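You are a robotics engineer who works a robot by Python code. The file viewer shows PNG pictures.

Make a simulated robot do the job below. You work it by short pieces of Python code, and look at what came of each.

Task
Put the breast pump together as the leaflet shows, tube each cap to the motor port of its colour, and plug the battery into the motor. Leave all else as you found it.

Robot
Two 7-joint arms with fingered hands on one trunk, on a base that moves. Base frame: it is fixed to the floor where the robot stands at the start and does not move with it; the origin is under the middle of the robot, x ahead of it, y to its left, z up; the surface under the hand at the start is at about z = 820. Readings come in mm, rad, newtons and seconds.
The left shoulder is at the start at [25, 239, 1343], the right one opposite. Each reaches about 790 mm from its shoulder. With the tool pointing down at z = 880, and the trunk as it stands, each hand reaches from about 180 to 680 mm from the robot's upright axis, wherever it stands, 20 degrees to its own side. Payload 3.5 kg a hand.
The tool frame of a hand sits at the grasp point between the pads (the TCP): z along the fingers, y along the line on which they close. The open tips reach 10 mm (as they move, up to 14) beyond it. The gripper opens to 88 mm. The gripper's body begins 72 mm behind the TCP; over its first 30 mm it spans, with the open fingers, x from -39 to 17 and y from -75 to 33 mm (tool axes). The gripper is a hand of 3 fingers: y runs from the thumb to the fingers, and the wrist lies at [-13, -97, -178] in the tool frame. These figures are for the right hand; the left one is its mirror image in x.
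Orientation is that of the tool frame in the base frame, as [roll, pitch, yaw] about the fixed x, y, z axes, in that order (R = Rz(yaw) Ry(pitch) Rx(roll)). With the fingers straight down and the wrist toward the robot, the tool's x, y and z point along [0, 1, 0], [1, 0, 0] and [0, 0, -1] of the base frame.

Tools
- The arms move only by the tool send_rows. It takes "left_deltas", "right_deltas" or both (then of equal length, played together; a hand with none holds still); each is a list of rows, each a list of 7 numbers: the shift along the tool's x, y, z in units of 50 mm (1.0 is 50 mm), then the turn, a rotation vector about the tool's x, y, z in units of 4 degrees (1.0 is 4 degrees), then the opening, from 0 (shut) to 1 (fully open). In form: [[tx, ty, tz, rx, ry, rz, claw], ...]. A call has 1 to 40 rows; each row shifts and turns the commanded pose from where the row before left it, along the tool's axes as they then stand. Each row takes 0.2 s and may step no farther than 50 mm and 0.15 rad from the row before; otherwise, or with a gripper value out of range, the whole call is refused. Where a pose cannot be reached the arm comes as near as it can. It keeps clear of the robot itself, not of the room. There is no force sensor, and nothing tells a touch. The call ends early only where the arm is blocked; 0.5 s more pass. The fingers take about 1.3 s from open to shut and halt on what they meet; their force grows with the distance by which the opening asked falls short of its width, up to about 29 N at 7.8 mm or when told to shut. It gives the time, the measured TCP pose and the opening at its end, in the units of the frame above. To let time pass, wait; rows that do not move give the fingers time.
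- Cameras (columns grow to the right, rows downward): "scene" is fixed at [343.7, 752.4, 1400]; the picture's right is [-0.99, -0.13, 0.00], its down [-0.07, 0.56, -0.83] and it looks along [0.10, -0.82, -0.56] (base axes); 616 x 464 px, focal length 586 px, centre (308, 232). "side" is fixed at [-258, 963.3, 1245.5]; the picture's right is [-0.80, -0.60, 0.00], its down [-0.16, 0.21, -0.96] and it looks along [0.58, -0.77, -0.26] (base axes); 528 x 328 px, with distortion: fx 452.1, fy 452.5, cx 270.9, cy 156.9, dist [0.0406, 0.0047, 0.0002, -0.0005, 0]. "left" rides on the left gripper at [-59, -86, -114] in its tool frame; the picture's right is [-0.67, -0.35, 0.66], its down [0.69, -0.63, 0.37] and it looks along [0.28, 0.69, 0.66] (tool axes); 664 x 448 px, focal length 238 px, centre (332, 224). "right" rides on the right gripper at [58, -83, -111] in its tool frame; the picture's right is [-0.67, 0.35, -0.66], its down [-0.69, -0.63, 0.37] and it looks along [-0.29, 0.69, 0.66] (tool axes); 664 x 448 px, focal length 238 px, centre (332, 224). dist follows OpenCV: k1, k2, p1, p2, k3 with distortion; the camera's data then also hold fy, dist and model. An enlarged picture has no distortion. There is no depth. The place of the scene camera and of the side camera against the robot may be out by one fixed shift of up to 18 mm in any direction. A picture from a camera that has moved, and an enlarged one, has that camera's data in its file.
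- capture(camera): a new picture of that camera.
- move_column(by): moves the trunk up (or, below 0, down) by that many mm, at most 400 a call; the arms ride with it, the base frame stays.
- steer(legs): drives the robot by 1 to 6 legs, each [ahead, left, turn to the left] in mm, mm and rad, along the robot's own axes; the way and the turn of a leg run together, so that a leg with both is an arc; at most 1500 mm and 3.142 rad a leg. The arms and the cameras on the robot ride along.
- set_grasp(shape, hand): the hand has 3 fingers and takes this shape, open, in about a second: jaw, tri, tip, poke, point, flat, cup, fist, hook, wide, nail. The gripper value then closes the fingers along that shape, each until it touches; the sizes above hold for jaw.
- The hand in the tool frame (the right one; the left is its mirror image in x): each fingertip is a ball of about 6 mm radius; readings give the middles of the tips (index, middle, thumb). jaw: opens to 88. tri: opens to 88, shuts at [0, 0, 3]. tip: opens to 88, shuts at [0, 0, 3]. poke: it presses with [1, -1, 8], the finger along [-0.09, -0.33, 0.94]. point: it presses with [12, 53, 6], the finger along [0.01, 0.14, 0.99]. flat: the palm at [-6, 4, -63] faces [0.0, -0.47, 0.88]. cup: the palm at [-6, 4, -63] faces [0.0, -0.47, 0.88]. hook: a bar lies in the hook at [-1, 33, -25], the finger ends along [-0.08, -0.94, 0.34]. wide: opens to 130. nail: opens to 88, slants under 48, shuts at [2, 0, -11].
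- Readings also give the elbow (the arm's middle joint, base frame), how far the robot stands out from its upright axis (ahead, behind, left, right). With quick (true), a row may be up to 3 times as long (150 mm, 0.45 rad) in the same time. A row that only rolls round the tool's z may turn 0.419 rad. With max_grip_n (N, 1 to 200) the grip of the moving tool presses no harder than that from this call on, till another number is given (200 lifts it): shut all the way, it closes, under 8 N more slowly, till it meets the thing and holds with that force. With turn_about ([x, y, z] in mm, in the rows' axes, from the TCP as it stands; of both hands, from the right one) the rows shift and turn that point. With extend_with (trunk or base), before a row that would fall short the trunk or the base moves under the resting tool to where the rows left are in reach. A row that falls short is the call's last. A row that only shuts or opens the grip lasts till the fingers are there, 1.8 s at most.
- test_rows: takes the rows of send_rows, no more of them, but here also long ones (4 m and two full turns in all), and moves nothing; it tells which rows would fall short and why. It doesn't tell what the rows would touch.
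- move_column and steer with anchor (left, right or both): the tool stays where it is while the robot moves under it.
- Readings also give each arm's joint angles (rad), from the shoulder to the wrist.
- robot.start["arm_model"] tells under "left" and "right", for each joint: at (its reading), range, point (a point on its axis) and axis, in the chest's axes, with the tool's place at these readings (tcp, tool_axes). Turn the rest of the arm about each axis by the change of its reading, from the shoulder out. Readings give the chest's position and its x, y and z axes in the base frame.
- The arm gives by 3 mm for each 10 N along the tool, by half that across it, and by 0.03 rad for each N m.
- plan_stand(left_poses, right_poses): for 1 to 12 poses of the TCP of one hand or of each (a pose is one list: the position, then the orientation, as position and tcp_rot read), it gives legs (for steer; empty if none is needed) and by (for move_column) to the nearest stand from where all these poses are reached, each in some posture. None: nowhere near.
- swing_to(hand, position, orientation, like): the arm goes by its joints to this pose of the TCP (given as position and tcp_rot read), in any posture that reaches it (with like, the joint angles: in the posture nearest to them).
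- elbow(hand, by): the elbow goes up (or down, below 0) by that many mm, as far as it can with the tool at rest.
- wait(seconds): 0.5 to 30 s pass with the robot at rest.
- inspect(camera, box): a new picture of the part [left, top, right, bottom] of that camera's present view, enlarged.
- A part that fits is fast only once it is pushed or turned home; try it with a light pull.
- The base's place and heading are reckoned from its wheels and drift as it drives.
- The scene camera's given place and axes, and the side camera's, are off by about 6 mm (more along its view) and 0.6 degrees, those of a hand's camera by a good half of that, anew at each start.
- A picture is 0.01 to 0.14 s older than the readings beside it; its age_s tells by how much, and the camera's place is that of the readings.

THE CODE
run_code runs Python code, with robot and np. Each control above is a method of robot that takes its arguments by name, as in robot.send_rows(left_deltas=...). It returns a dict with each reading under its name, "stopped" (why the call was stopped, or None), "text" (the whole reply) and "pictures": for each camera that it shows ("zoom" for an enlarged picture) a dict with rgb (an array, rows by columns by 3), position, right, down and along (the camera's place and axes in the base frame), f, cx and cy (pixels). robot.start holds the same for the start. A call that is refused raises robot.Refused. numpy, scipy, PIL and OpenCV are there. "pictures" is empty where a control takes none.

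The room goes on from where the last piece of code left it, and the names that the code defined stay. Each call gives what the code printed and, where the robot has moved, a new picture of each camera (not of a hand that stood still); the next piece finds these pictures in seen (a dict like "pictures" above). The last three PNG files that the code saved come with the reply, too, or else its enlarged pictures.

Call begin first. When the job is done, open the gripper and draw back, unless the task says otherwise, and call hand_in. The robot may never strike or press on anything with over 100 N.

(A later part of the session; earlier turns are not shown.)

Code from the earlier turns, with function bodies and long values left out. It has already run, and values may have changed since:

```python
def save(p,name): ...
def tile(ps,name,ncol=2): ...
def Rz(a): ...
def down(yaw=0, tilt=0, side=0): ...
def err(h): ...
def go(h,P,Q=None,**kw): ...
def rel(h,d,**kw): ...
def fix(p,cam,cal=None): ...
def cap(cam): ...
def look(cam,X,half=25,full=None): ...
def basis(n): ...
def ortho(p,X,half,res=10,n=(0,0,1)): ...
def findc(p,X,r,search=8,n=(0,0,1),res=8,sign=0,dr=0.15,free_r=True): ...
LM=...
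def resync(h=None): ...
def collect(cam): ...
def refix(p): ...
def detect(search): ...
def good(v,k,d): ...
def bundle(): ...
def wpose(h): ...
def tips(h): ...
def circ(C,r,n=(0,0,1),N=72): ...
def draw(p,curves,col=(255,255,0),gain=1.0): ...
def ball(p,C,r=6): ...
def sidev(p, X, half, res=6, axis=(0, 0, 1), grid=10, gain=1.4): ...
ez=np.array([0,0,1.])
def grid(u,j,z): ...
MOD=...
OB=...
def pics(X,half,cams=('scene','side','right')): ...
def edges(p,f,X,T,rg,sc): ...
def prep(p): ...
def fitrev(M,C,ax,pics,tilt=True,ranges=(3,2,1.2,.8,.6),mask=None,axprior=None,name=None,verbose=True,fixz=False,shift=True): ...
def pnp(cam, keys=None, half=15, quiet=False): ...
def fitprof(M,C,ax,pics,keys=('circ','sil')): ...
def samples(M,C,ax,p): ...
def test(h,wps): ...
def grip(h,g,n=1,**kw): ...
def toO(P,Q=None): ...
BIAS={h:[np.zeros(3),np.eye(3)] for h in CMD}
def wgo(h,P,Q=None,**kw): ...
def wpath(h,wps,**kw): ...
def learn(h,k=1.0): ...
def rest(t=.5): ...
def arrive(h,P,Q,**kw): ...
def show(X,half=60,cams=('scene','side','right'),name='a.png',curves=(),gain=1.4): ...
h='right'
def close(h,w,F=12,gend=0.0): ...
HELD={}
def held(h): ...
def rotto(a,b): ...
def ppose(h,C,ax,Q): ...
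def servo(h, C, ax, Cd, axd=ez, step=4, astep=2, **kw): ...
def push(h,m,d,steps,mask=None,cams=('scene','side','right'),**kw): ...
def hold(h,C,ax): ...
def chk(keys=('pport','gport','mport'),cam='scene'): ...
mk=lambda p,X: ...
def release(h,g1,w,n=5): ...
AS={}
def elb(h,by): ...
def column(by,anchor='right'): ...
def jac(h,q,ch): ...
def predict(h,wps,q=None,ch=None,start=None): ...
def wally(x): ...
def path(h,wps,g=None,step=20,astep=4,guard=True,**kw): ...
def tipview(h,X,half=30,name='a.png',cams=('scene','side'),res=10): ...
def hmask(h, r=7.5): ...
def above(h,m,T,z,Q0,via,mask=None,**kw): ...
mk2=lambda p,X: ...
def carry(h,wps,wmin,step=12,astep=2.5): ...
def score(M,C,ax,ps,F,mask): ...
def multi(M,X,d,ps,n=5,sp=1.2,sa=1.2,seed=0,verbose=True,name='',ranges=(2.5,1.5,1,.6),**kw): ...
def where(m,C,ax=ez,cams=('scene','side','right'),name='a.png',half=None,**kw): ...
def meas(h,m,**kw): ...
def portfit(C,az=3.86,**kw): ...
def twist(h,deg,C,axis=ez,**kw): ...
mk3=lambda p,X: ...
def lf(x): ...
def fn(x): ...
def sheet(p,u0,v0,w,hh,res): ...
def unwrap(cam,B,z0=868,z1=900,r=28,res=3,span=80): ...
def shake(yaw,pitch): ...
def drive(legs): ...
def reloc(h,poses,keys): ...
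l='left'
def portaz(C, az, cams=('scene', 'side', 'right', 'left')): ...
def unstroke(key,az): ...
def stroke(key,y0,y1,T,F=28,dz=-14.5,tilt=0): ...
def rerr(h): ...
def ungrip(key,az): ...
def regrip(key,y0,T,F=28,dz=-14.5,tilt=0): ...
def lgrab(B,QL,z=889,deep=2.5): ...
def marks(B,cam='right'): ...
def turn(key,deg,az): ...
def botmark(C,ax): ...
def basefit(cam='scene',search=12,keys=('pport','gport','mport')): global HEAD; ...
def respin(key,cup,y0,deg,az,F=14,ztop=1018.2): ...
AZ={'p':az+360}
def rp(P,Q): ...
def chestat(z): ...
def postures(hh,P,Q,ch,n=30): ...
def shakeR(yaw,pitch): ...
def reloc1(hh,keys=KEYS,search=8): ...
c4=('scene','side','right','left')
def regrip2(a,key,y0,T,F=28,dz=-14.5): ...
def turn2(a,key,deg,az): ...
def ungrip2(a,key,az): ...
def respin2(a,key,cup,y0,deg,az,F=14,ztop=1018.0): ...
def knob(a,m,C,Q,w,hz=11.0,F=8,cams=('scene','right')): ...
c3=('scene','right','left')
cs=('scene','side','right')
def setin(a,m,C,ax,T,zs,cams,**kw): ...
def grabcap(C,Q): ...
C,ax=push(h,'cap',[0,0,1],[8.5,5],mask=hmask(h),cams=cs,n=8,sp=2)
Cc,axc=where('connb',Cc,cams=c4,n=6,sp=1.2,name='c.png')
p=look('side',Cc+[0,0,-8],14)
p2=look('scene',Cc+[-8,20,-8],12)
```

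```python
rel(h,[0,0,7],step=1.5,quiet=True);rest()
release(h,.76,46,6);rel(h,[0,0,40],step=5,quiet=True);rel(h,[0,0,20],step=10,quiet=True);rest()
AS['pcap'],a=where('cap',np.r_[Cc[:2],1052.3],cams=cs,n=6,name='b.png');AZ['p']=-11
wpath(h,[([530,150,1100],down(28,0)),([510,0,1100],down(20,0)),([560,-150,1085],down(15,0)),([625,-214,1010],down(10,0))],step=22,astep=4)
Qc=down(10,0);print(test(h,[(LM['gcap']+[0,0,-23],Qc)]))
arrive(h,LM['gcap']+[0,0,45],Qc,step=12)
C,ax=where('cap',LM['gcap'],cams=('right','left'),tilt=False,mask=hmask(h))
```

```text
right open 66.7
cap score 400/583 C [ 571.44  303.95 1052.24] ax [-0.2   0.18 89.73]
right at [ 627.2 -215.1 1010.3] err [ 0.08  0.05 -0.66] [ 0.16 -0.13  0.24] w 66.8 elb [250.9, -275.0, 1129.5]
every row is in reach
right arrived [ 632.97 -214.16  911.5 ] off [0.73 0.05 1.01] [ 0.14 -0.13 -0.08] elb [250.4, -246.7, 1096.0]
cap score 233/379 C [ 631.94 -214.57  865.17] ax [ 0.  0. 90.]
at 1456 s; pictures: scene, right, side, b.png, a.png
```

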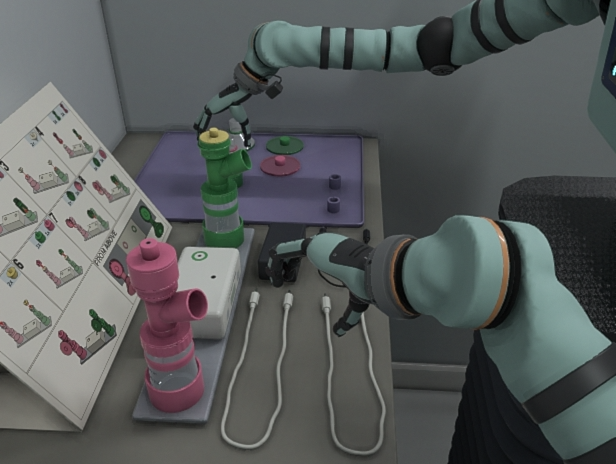

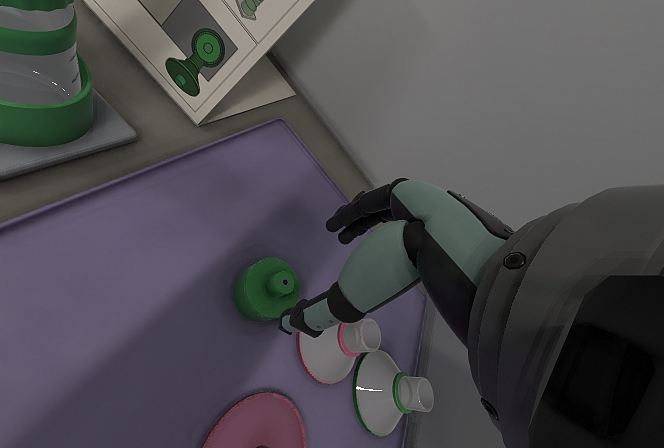

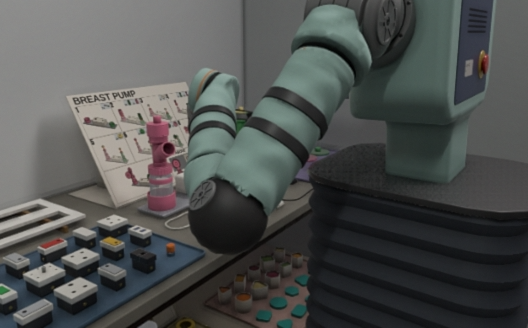

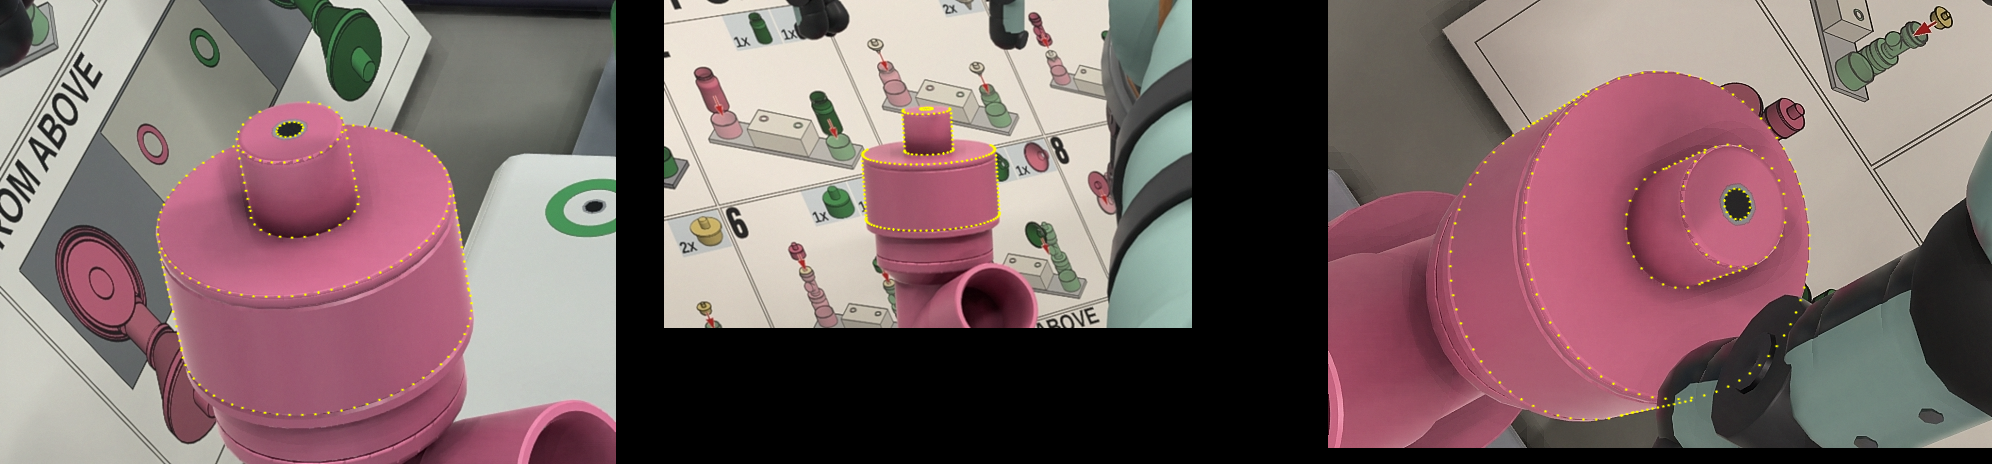

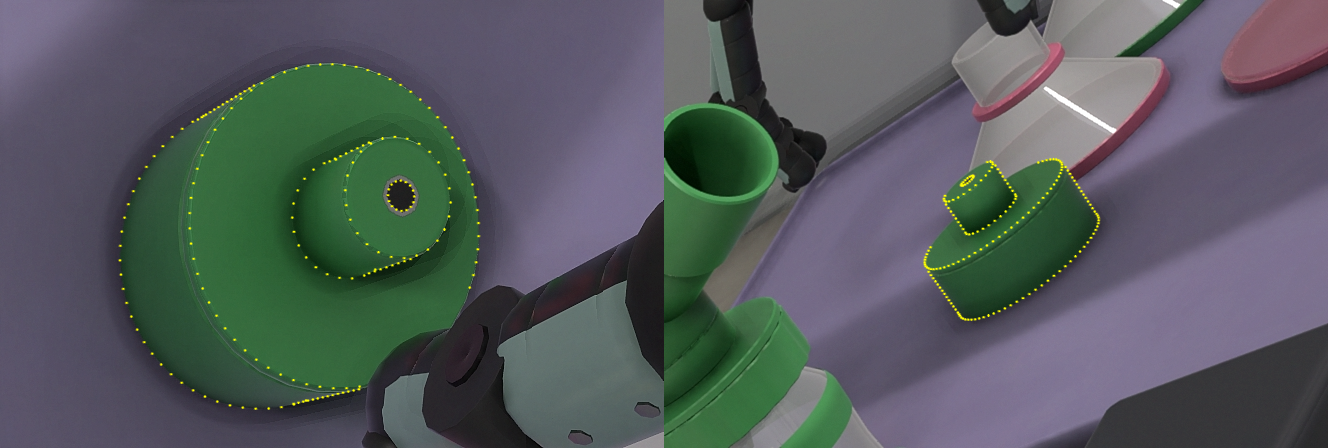

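```python
grabcap(C,Qc)
carry(h,[([625,-190,1000],Qc),([600,-100,1080],down(20,0)),([590,-30,1072],down(30,0))],30,step=18,astep=3);rest();learn(h)
C,ax=meas(h,'cap',mask=hmask(h),n=10,sp=1.8,sa=2,cams=c3);print(HELD[h])
Cc,axc=where('connb',AS['gconn'],cams=c3,n=8,sp=1.2,name='b.png');Cd,_=where('dia',AS['gdia'],cams=('scene','left'),n=6,name='c.png')
T=np.r_[Cc[:2]*.7+Cd[:2]*.3,0];print(T)
C,ax=setin(h,'cap',C,ax,T,[1080,1068,1064.5],c3)
```

```text
right arrived [ 630.17 -214.56  879.5 ] off [-0.53 -1.29  1.  ] [-0.06  0.32 -0.08] elb [253.0, -238.6, 1085.7]
off [0.87 0.31 0.6 ]
right closed 38.5 [[5.9, 27.1, 3.1], [-10.5, 26.9, 3.6], [0.3, -28.3, 3.4]]
right at [ 632.7 -213.2  890.7] err [ 0.4   0.34 -1.74] [-0.17 -0.28  0.16] w 37.8 elb [248.5, -245.1, 1092.1]
right at [ 624.7 -189.2  999.9] err [-1.88  1.08 -0.04] [-0.19 -0.17  0.16] w 37.3 elb [252.1, -264.1, 1116.8]
right at [ 600.7  -99.  1079.4] err [-0.77  1.31 -0.54] [ 0.23 -0.13 -0.05] w 37.2 elb [274.3, -261.1, 1143.3]
right at [ 588.7  -28.8 1071.5] err [-2.7   1.52 -0.44] [-0.03 -0.12 -0.02] w 37.0 elb [289.5, -232.0, 1130.3]
cap score 225/362 C [ 591.21  -29.7  1093.7 ] ax [ 0.62 -0.41 89.25]
(array([ -2.35,   2.04, -22.29]), array([-0.01,  0.01, -1.  ]))
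connb score 136/241 C [ 592.82  -13.35 1018.6 ] ax [-0.04  0.22 89.78]
dia score 171/285 C [ 592.37  -15.48 1019.48] ax [-0.21  0.45 89.51]
[592.68 -13.99   0.  ]
cap score 249/401 C [ 591.71  -13.87 1079.14] ax [-0.54  0.88 88.97]
cap score 245/383 C [ 593.24  -14.68 1067.76] ax [-0.27  0.24 89.64]
cap score 244/397 C [ 592.29  -12.6  1065.56] ax [ 0.41 -0.2  89.55]
at 1479 s; pictures: scene, right, side, b.png, c.png, a.png
```

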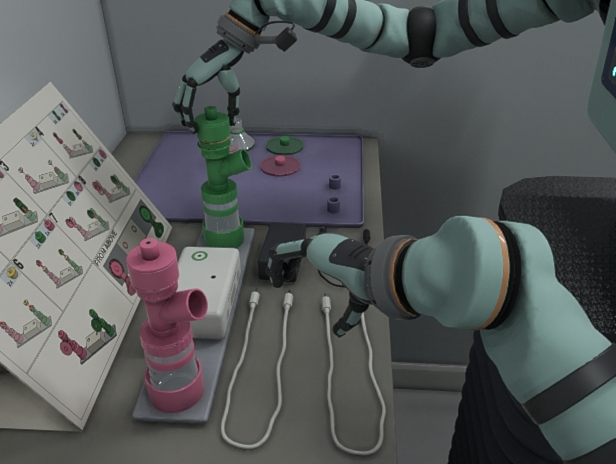

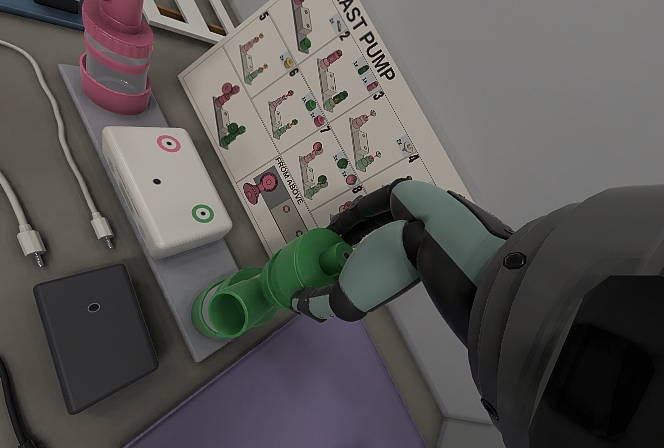

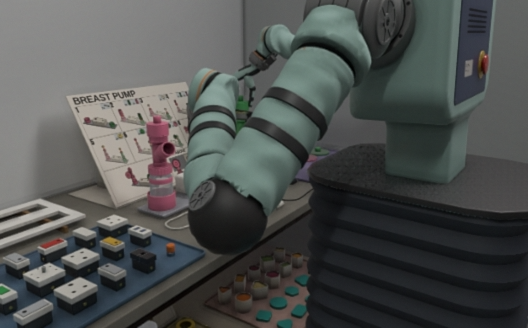

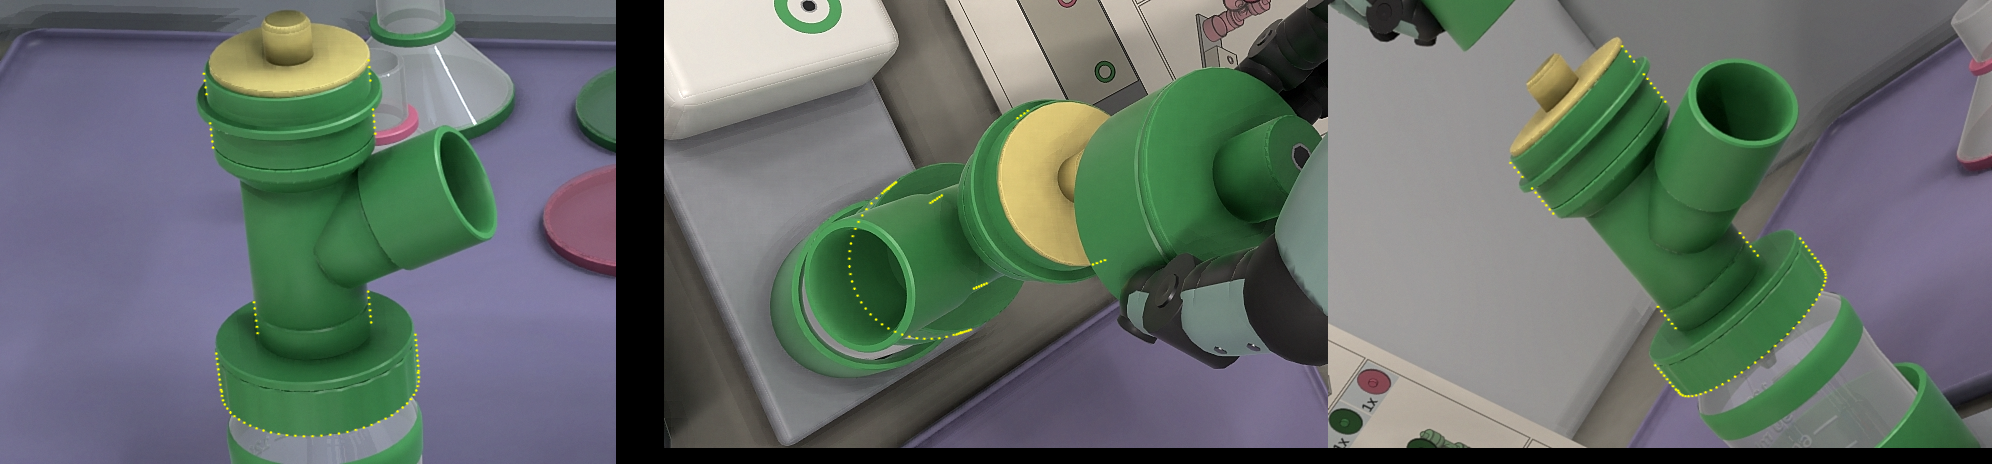

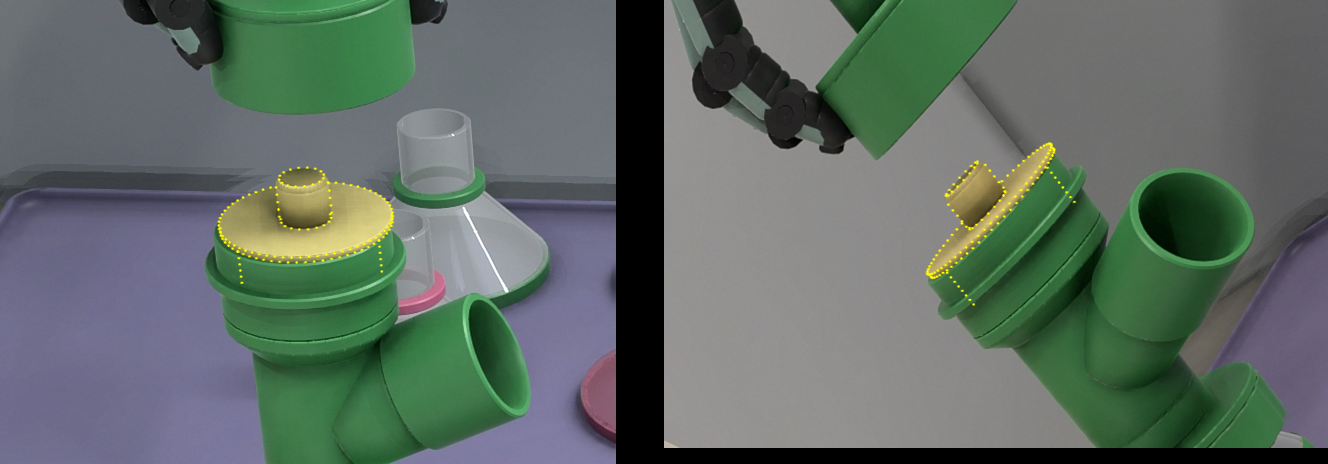

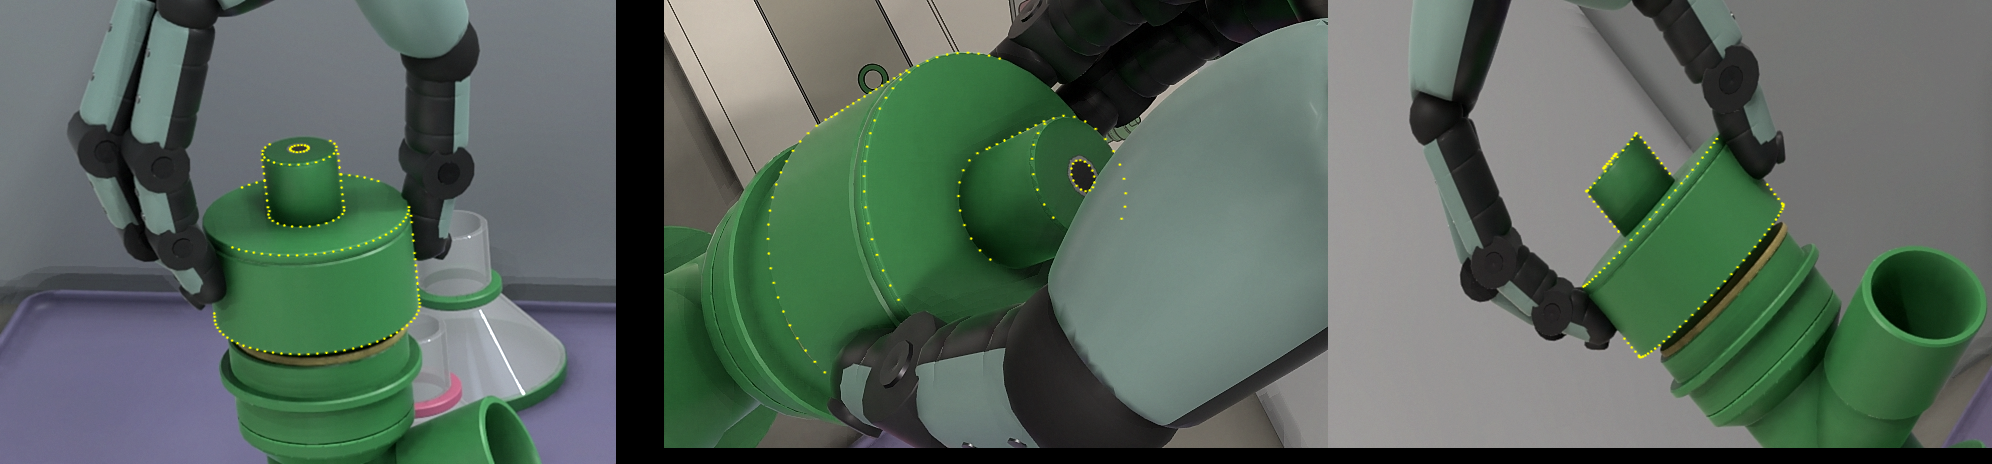

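```python
C,ax=setin(h,'cap',C,ax,T,[1063.5],c3);servo(h,C,ax,T+[0,0,1062.5]);learn(h)
C,ax=push(h,'cap',[0,0,-1],[3,3,3],mask=hmask(h),cams=c3,n=5)
if C[2]<1056: C,ax=push(h,'cap',[0,0,-1],[3,3,3],mask=hmask(h),cams=c3,n=8,sp=2)
```

```text
cap score 249/390 C [ 592.91  -14.32 1062.63] ax [ 0.06 -0.28 89.71]
  step 3 C [ 592.63  -13.86 1059.86] ax [-0.02  0.28 89.72] lag 0.9 w 37.6
  step 3 C [ 593.09  -13.38 1057.46] ax [-0.15  0.33 89.64] lag 1.5 w 37.6
  step 3 C [ 593.25  -12.89 1054.75] ax [-0.07  0.33 89.66] lag 1.2 w 37.6
  step 3 C [ 592.8   -14.07 1052.18] ax [-0.11  0.14 89.82] lag 2.4 w 37.6
  step 3 C [ 592.72  -13.6  1052.47] ax [-0.03  0.1  89.9 ] lag 5.9 w 37.4
  step 3 C [ 592.54  -13.08 1052.57] ax [-0.1   0.12 89.84] lag 8.2 w 37.4
at 1488 s; pictures: scene, right, side, a.png
```

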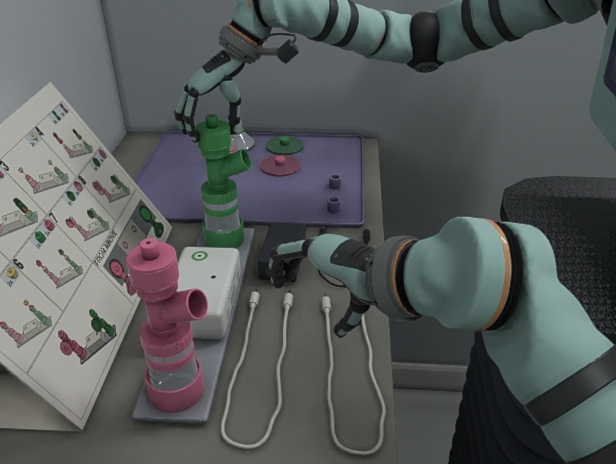

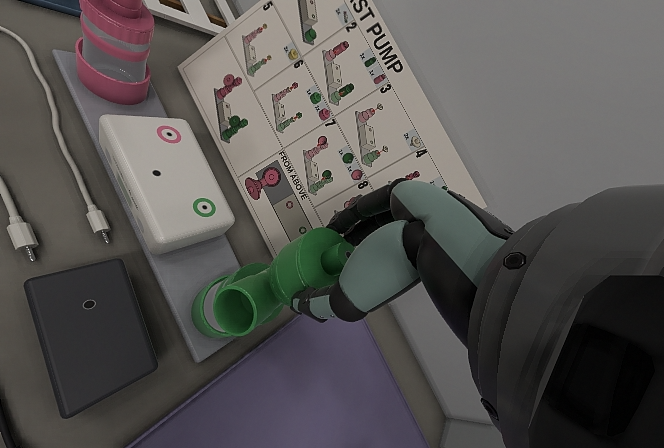

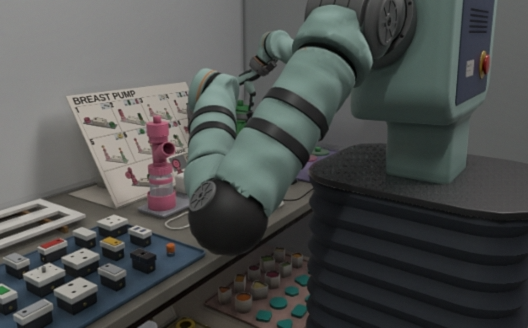

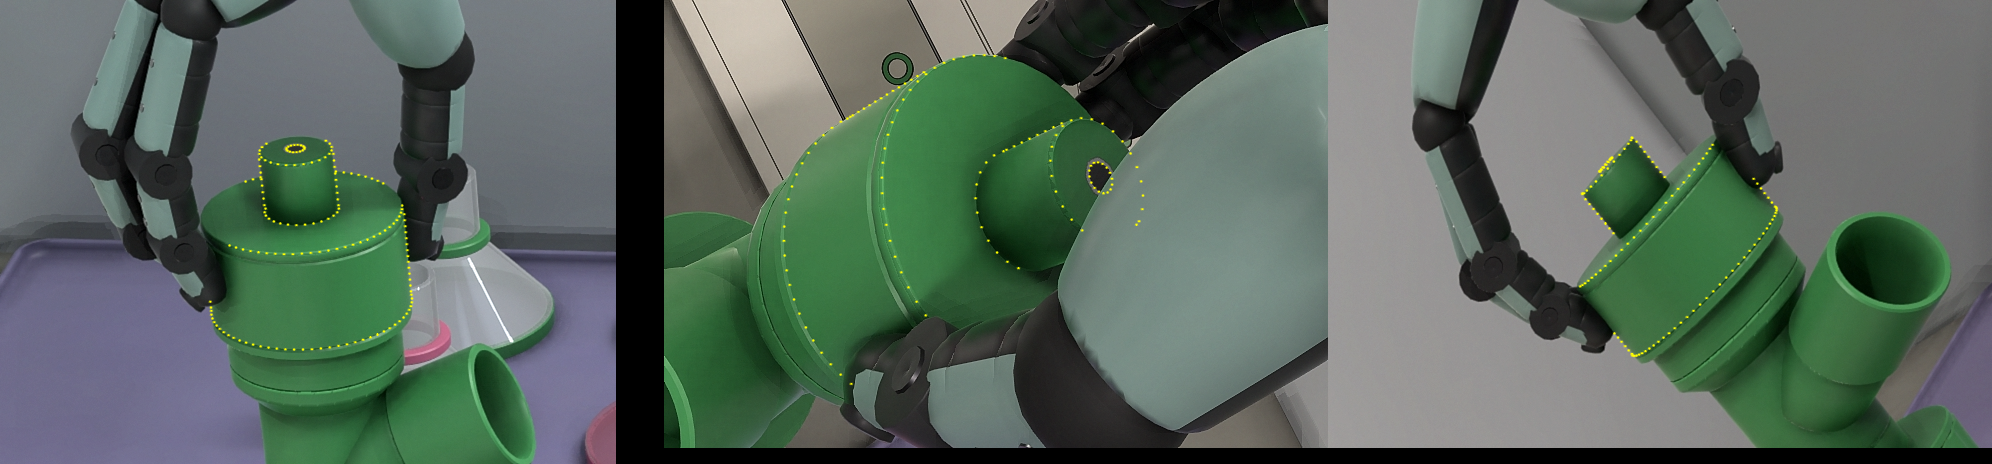

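```python
C,ax=push(h,'cap',[0,0,1],[8,4.5],mask=hmask(h),cams=c3,n=8,sp=2)
Cc2,axc=where('connb',Cc+[0,0,2],cams=c3,n=12,sp=2.2,name='b.png')
assert Cc2[2]>1019.8
servo(h,C,ax,np.r_[OB['gcup'][:2],1053.5]);twist(h,-36,np.r_[OB['gcup'][:2],1053],astep=3)
C,ax=meas(h,'cap',mask=hmask(h),n=8,sp=1.5,cams=c3);servo(h,C,ax,np.r_[OB['gcup'][:2],1051.5])
release(h,.76,46,6);rel(h,[0,0,40],step=5,quiet=True);rel(h,[0,0,20],step=10,quiet=True);rest()
AS['gcap'],a=where('cap',np.r_[OB['gcup'][:2],1052.3],cams=c3,n=6);AS['gconn']=AS['gcap']-[0,0,34.2];AZ['g']=portaz(AS['gconn'],-45,cams=c3)
```

```text
step 8 C [ 592.98  -14.37 1052.47] ax [ 0.23  0.28 89.63] lag -0.9 w 37.4
  step 4.5 C [ 593.24  -14.31 1056.34] ax [-0.17  0.63 89.35] lag 0.1 w 37.8
connb score 123/242 C [ 593.53  -14.63 1022.04] ax [-0.27  1.03 88.93]
cap score 256/399 C [ 593.68  -13.35 1054.1 ] ax [ 0.05 -0.23 89.76]
right open 65.9
cap score 369/559 C [ 593.5   -13.91 1052.04] ax [ 0.07  0.21 89.78]
port az -32.0 score 0.36 median 0.09
at 1503 s; pictures: scene, right, side, a.png, b.png
```

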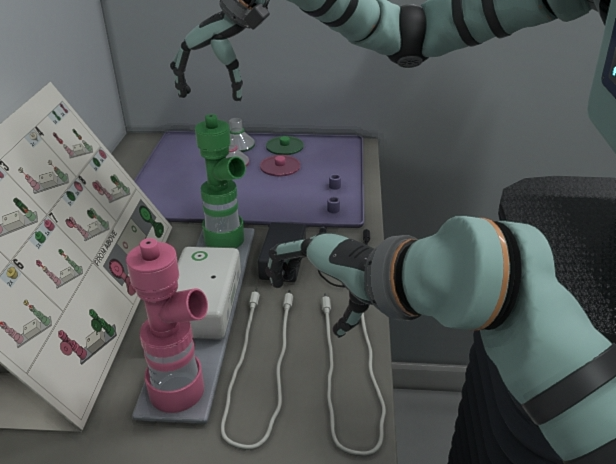

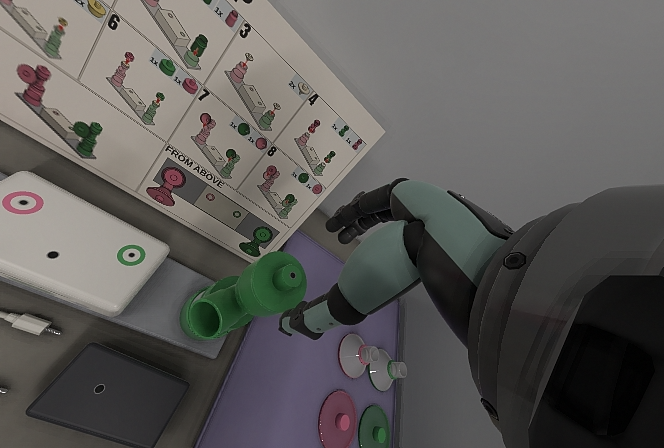

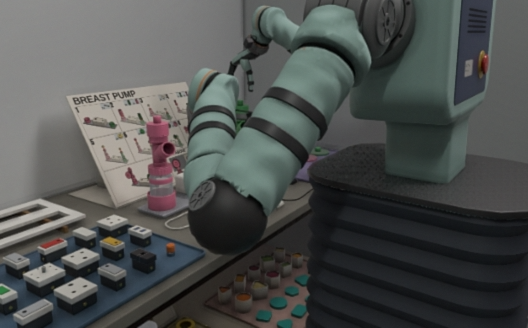

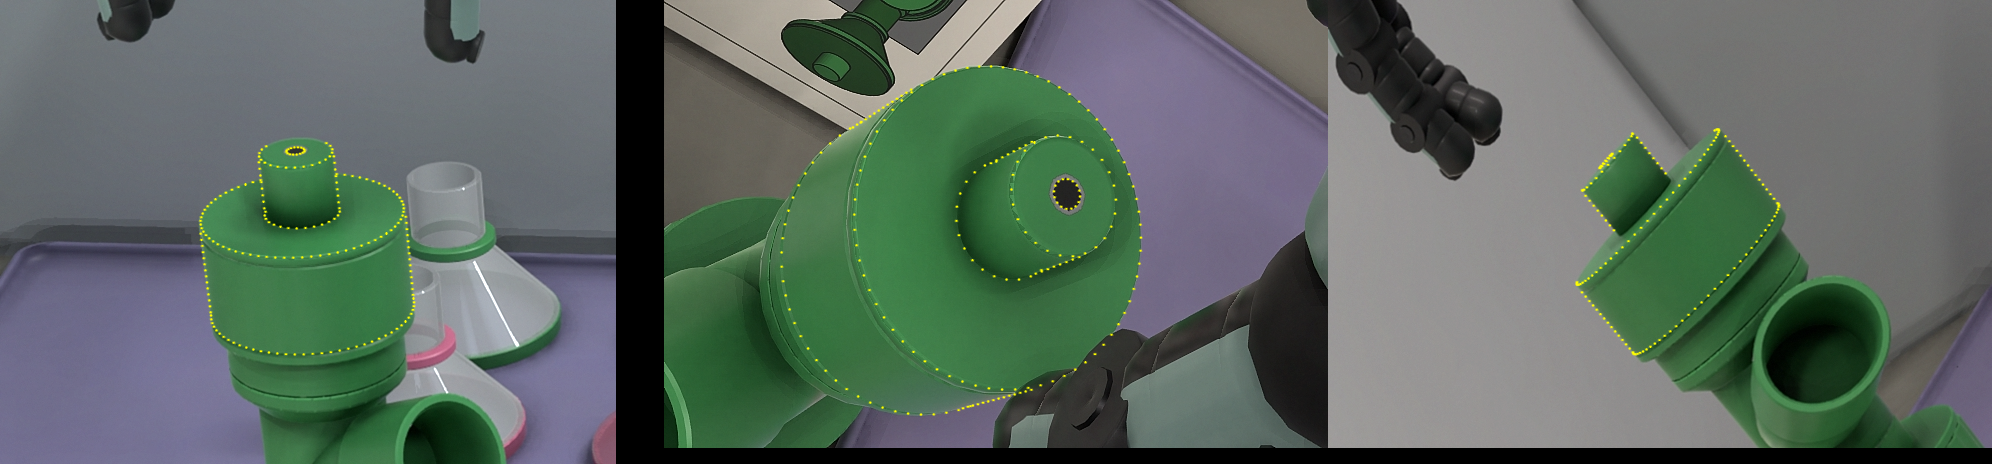

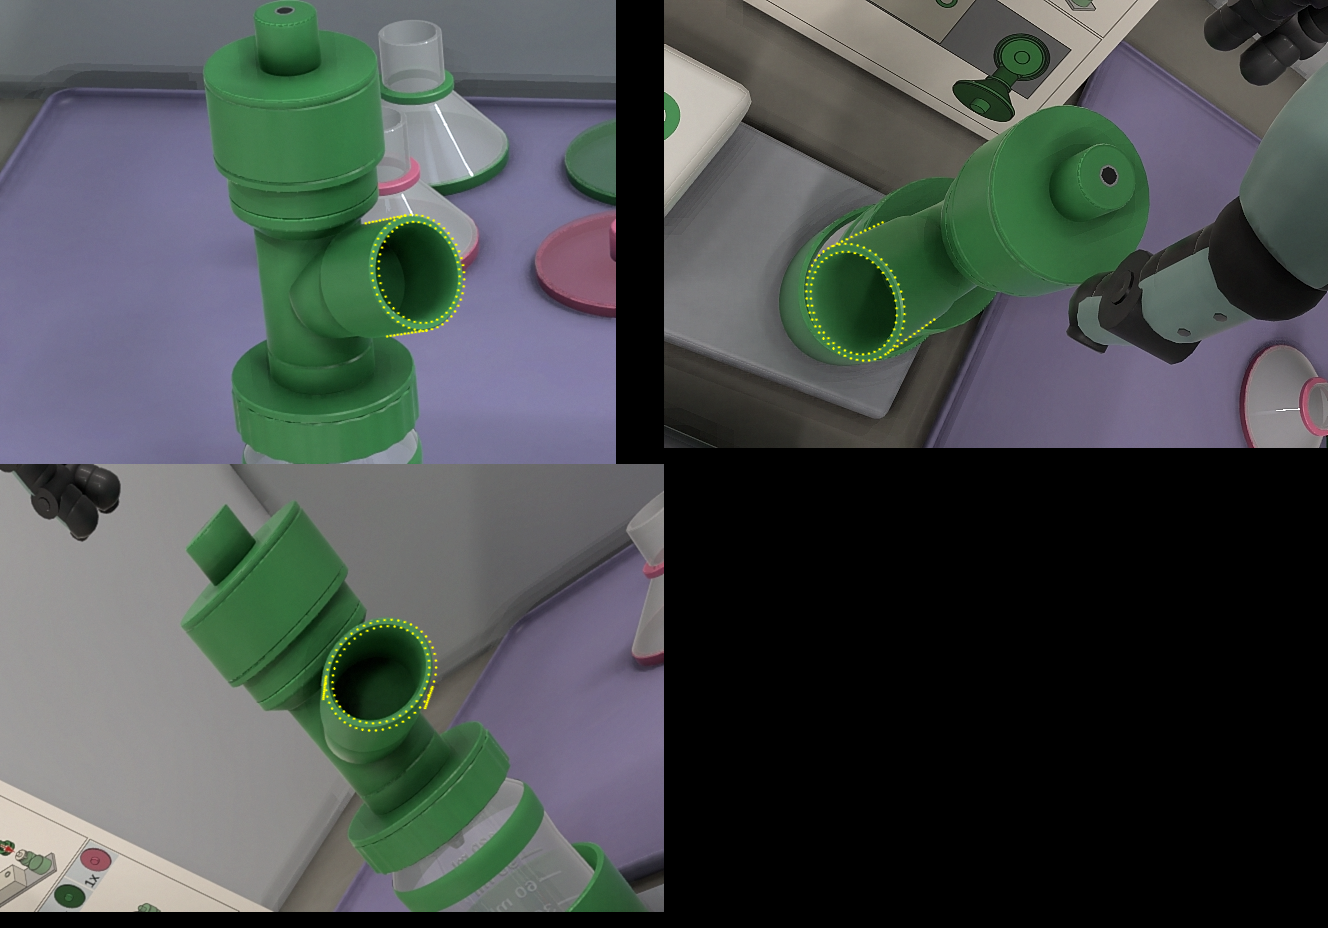

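```python
print(MOD['shield']);print(MOD['port'])
def dport(az): return Rz(az)@np.array([np.cos(np.radians(25)),0,-np.sin(np.radians(25))])
def mouth(C,az): return C+Rz(az)@np.array([-47.05,0,-34.3])
Qs=down(-25,0)
for k in('pshield','gshield'):
    w=[(OB[k]+[0,0,120],Qs),(OB[k]+[0,0,-10],Qs)];print(k,test(h,w));o=predict(h,w);print(o[-1][1],o[-1][0].round(2))
HO=np.array([440,150,1090.])
w=[([470,-60,1100],shakeR(60,50)),(HO-[0,24,0],shakeR(90,0))];print(test(h,w));o=predict(h,w);print([x[1].round().tolist() for x in o[::8]],o[-1][1],o[-1][0].round(2))
w0=[([420,300,1070],shake(-60,40)),(HO+[0,80,0],shake(-90,0)),(HO+[0,24,0],shake(-90,0))];print(test(l,w0));o=predict(l,w0);print(o[-1][1],o[-1][0].round(2))
for key,az in(('pconn',-11),('pconn',-25),('gconn',-32)):
    C=np.r_[AS[key][:2],1018]
    for rho in(0,30,60,90):
        Q=shake(az,25)@Rz(rho);P=mouth(C,az)-dport(az)*36;w=w0+[(P-dport(az)*70+[0,0,20],Q),(P,Q)]
        o=predict(l,w);print(key,az,rho,o[-1][1].round(),o[-1][0].round(2))
```

```text
{'prof': [(-58.3, 38), (-53.3, 38), (-26.2, 15), (-26, 16.5), (-22.3, 16.5), (-22.2, 13), (-0.3, 13)], 'circ': [(0, 13.3), (-58.5, 38.2), (-53.1, 38.3), (-22.1, 16.8)], 'sil': [(-21, 13.35, -1, 13.35)]}
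{'prof': [(-25, 16.6), (-0.3, 16.6)], 'circ': [(np.float64(-0.32), np.float64(16.77)), (np.float64(0.18), np.float64(14.69))], 'sil': [(np.float64(-20.0), np.float64(16.86), np.float64(-1.0), np.float64(16.86))]}
pshield every row is in reach
[ 283.07 -220.6  1113.19] [ 0.78  0.7  -0.36  0.69  0.82 -0.95  0.72]
gshield right hand would fall short: row 11, 12 (row 11: the arm is stretched; short by 8.0 mm and 0.0 rad; the last pose is in reach with the trunk moved by -150.0 mm; with extend_with the robot looks for a place from which the rows are in reach)
[ 312.42 -208.22 1150.49] [ 1.4   0.48 -0.36 -0.8   1.33 -0.32 -0.61]
every row is in reach
[[303.0, -199.0, 1123.0], [223.0, -248.0, 1072.0], [143.0, -237.0, 1018.0], [105.0, -176.0, 977.0]] [  92.97 -137.01  964.51] [ 0.07  0.23 -0.16  2.1   1.42 -0.86  1.02]
every row is in reach
[ 90.59 424.21 960.86] [ 0.14  0.08 -0.24  2.02  1.34 -0.93  1.01]
pconn -11 0 [  49.  145. 1105.] [-0.18 -1.06  0.1   1.96 -0.96 -0.29  1.43]
pconn -11 30 [  21.  195. 1041.] [-0.24 -0.77  0.    1.94 -0.58 -0.08  0.8 ]
pconn -11 60 [  4. 298. 976.] [-0.19 -0.35 -0.11  1.93 -0.23 -0.02  0.35]
pconn -11 90 [ 16. 424. 956.] [-0.09  0.09 -0.24  1.93  0.11  0.   -0.06]
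pconn -25 0 [ 35. 254. 996.] [-0.09 -0.53 -0.03  2.07 -0.29 -0.77  1.44]
pconn -25 30 [ 17. 302. 974.] [-0.14 -0.35 -0.04  2.01 -0.   -0.38  0.75]
pconn -25 60 [ 18. 414. 955.] [-0.09  0.05 -0.15  1.93  0.41 -0.12  0.16]
pconn -25 90 [  65.  564. 1002.] [ 0.08  0.6  -0.46  1.86  0.92  0.23 -0.49]
gconn -32 0 [  73.  133. 1133.] [ 0.11 -1.15  0.15  1.21 -2.27 -0.47  2.71]
gconn -32 30 [  82.  123. 1158.] [ 0.72 -1.25  1.1   1.28 -1.19  0.5   0.51]
gconn -32 60 [  72.  207. 1033.] [ 0.08 -0.71 -0.19  1.28 -0.45  0.24  0.11]
gconn -32 90 [122. 306. 986.] [ 0.28 -0.29 -0.49  1.34 -0.01  0.12 -0.19]
at 1503 s; pictures: scene, side
```

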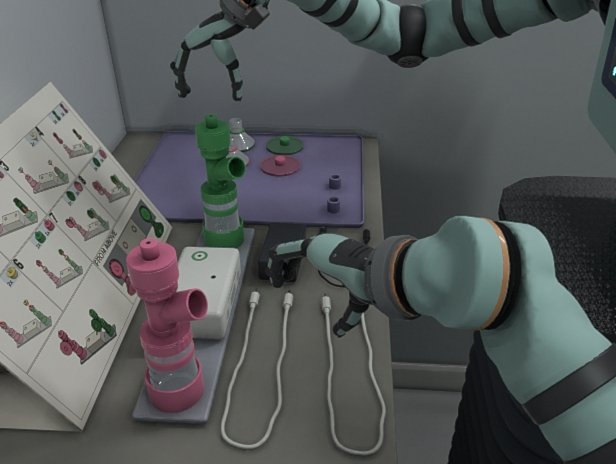

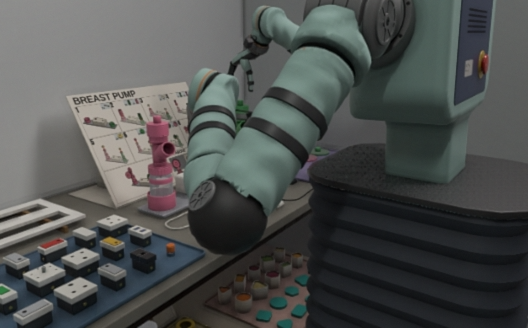

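```python
wpath(h,[([600,-130,1085],down(-10,0)),([645,-290,1010],Qs)],step=20,g=.5)
S=OB['pshield'].copy();arrive(h,S+[0,0,35],Qs,step=12)
C,ax=where('shield',S,cams=('right','left'),tilt=False,mask=hmask(h))
# covers: refit while the camera is near
for k,X in(('pcov',[547,-297,828]),('gcov',[552,-387,828])):
    p=look('right',X,55)
    if p is not None: save(np.asarray(p['rgb']),k+'.png')
print(MOD['cov'],OB)
```

```text
right at [ 647.5 -289.8 1011.2] err [-0.04  1.41 -0.91] [-0.1  -0.17 -0.05] w 43.3 elb [267.2, -264.3, 1139.3]
right arrived [ 651.57 -297.09  918.5 ] off [-0.72  1.03  1.7 ] [-0.2   0.26  0.08] elb [274.7, -240.6, 1113.8]
shield score 258/349 C [ 652.5  -298.98  882.21] ax [ 0.  0. 90.]
Traceback (most recent call last):
  File "code160", line 7, in <module>
    if p is not None: save(np.asarray(p['rgb']),k+'.png')
                      ~~~~^^^^^^^^^^^^^^^^^^^^^^^^^^^^^^^
  File "code1", line 5, in save
    Image.fromarray(np.asarray(p['rgb']).astype(np.uint8)).save(name)
                               ~^^^^^^^
IndexError: only integers, slices (`:`), ellipsis (`...`), numpy.newaxis (`None`) and integer or boolean arrays are valid indices
at 1510 s; pictures: scene, right, side, a.png
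```

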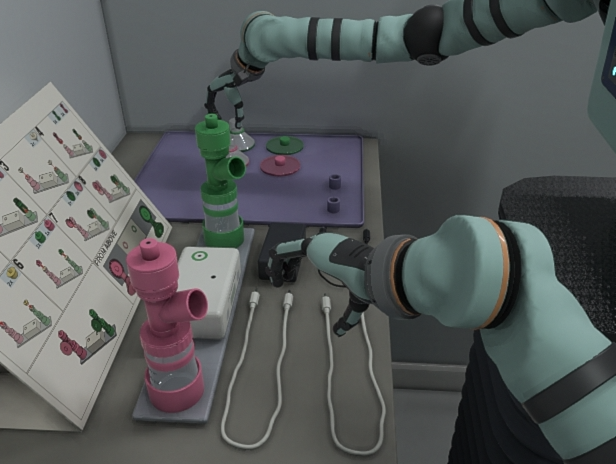

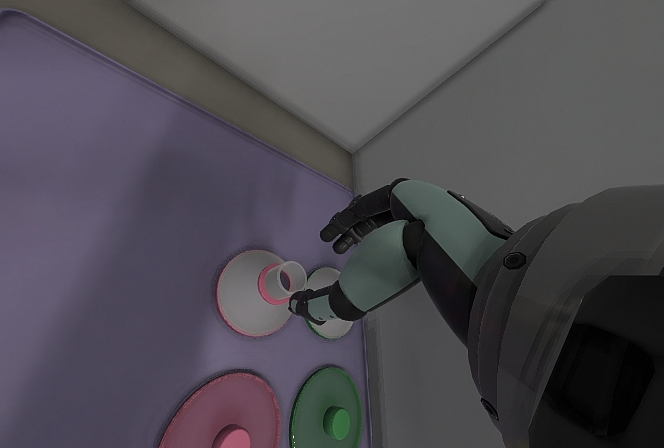

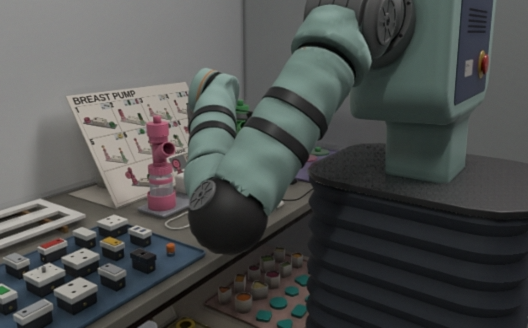

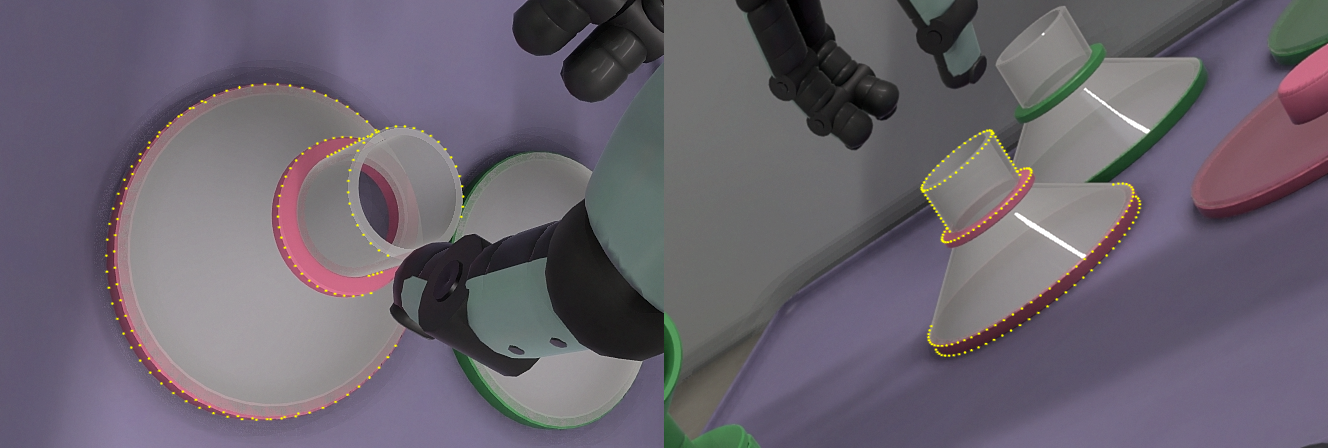

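```python
def grabshield(C,Q):
    Pg=np.r_[C[:2],873.0]+Q[:,0]*1.8-Q[:,1]*1.0
    arrive(h,Pg+[0,0,26],Q,step=8,g=.46);wgo(h,Pg,Q,step=4,quiet=True);rest();print('off',wpose(h)[0]-Pg)
    close(h,26.7,14);rest();hold(h,C,ez)
    rel(h,[0,0,10],step=3,quiet=True);rel(h,[0,0,50],step=8);rest()
grabshield(C,Qs)
C,ax=meas(h,'shield',mask=hmask(h),n=8,sp=1.5,sa=2,cams=('right','left'));print(HELD[h])
```

```text
right arrived [ 652.28 -296.19  900.1 ] off [-0.08  0.74  1.1 ] [-0.04 -0.08  0.19] elb [274.6, -235.6, 1111.1]
off [ 0.32 -0.56  0.6 ]
right closed 20.4 [[5.4, 16.2, 3.3], [-8.8, 17.3, 2.5], [-0.6, -15.8, 1.8]]
right at [ 653.1 -297.1  931.1] err [-1.2   1.78 -3.01] [-0.01  0.21  0.36] w 20.7 elb [274.2, -242.3, 1116.9]
shield score 120/286 C [ 651.72 -300.55  939.97] ax [ 0.13  0.98 89.01]
(array([-3.66,  0.89, -9.05]), array([ 0.01, -0.01, -1.  ]))
at 1522 s; pictures: scene, right, side, a.png
```

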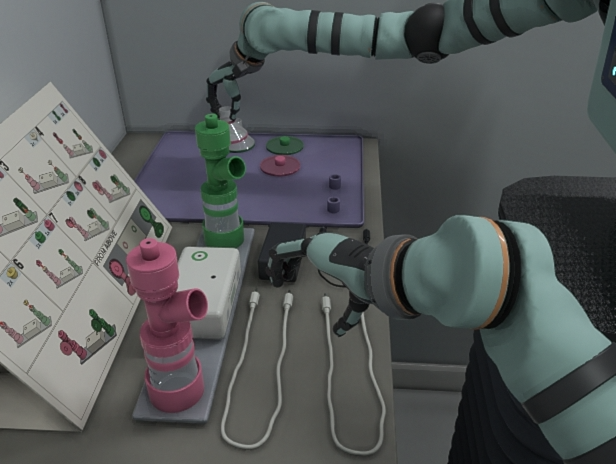

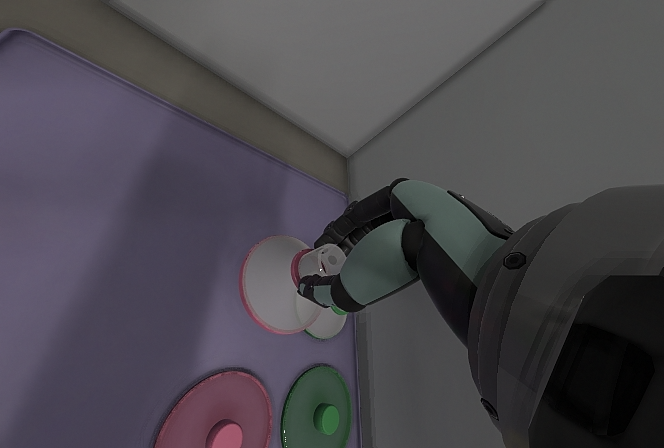

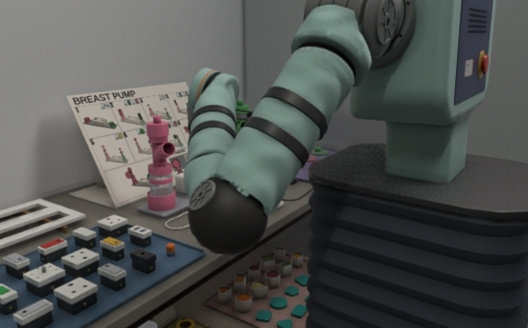

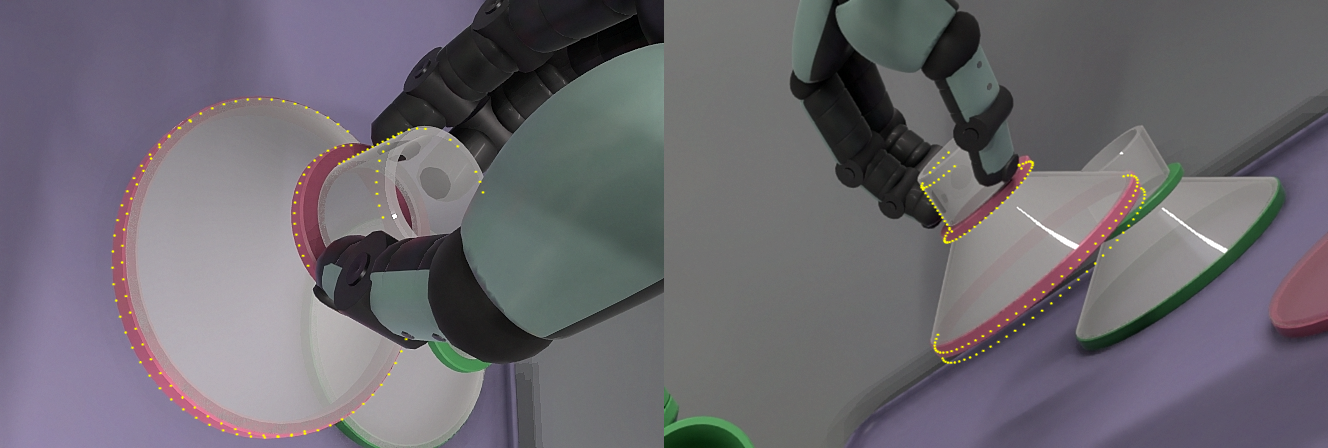

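```python
QLh=shake(-90,0);QRh=shakeR(90,0)
wpath(l,[([410,330,1070],shake(-55,40)),(HO+[0,120,0],QLh)],step=15,astep=4,g=1.0)
grip(h,0,1,max_grip_n=20)
carry(h,[([610,-260,1050],Qs),([500,-150,1115],down(10,10)),([470,-60,1105],shakeR(60,50)),(HO-[0,24,0],QRh)],16,step=16,astep=3)
rest();learn(h)
C,ax=meas(h,'shield',mask=hmask(h),n=14,sp=2,sa=3,cams=c4,ranges=(4,2.5,1.5,1,.6));print(HELD[h])
```

```text
Traceback (most recent call last):
  File "code162", line 2, in <module>
    wpath(l,[([410,330,1070],shake(-55,40)),(HO+[0,120,0],QLh)],step=15,astep=4,g=1.0)
    ~~~~~^^^^^^^^^^^^^^^^^^^^^^^^^^^^^^^^^^^^^^^^^^^^^^^^^^^^^^^^^^^^^^^^^^^^^^^^^^^^^
  File "code29", line 11, in wpath
    return path(h,o,**kw)
  File "code45", line 29, in path
    return _path(h,wps,g=g,step=step,astep=astep,**kw)
  File "code9", line 21, in path
    raise Exception('TEST: '+t)
Exception: TEST: left hand would fall short: row 15, 17, 19 (row 15: joint 4 at its end (1 is at the shoulder); short by 3.0 mm and 0.052 rad; another posture of the arm reaches the last pose; with extend_with the robot looks for a place from which the rows are in reach)
left fingertips at the last pose, as now bent (base frame): [[476.0, 266.0, 1096.0], [477.0, 267.0, 1080.0], [403.0, 266.0, 1091.0]]
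at 1522 s; pictures: scene, side
```

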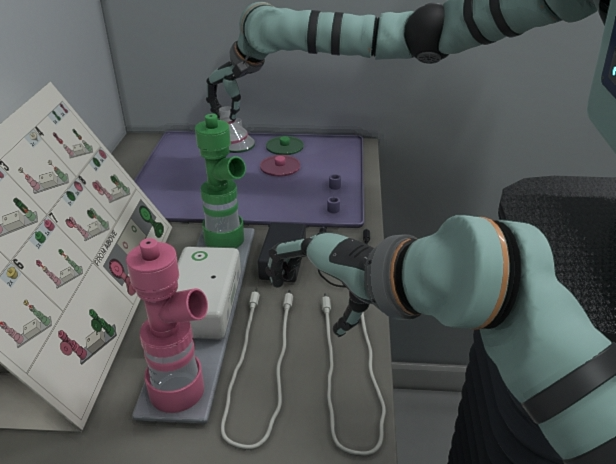

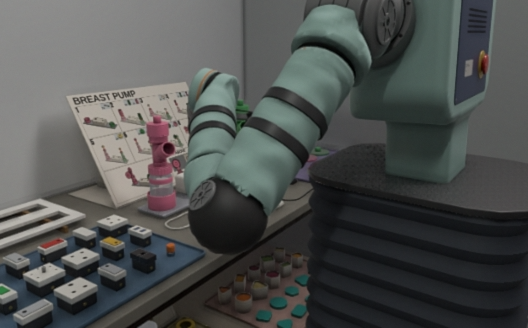

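```python
wpath(l,[([425,295,1060],shake(-60,40)),(HO+[0,100,0],QLh)],step=15,astep=4,g=1.0)
grip(h,0,1,max_grip_n=20)
carry(h,[([610,-260,1050],Qs),([500,-150,1115],down(10,10)),([470,-60,1105],shakeR(60,50)),(HO-[0,24,0],QRh)],16,step=16,astep=3)
rest();learn(h)
C,ax=meas(h,'shield',mask=hmask(h),n=14,sp=2,sa=3,cams=c4,ranges=(4,2.5,1.5,1,.6));print(HELD[h])
```

```text
left at [ 439.4  249.5 1090.6] err [-0.91 -0.15  0.6 ] [ 0.27 -0.2  -0.13] w 81.9 elb [80.5, 497.4, 973.6]
right width 21.2 [[4.6, 15.8, 3.2], [-9.2, 16.0, 1.9], [-0.1, -16.1, 2.2]]
right at [ 610.9 -262.7 1050.2] err [-1.01 -0.69 -0.91] [0.01 0.14 0.3 ] w 21.3 elb [250.2, -279.1, 1133.8]
right at [ 500.7 -151.  1114.1] err [-1.09  1.13 -2.01] [-0.1  -0.04  0.25] w 21.0 elb [173.7, -321.0, 1123.5]
right at [ 469.2  -60.8 1105.2] err [-2.48  1.36 -0.91] [ 0.07 -0.14  0.17] w 21.1 elb [160.3, -280.9, 1059.4]
right at [ 438.3  125.  1089.6] err [-3.17  1.2  -1.51] [-0.08  0.22  0.09] w 20.5 elb [96.7, -165.9, 972.0]
shield score 316/518 C [ 439.42  113.91 1085.32] ax [  0.37 -85.94   4.04]
(array([ -3.44,   0.81, -10.82]), array([ 0.06,  0.01, -1.  ]))
at 1544 s; pictures: scene, right, left, side, a.png
```

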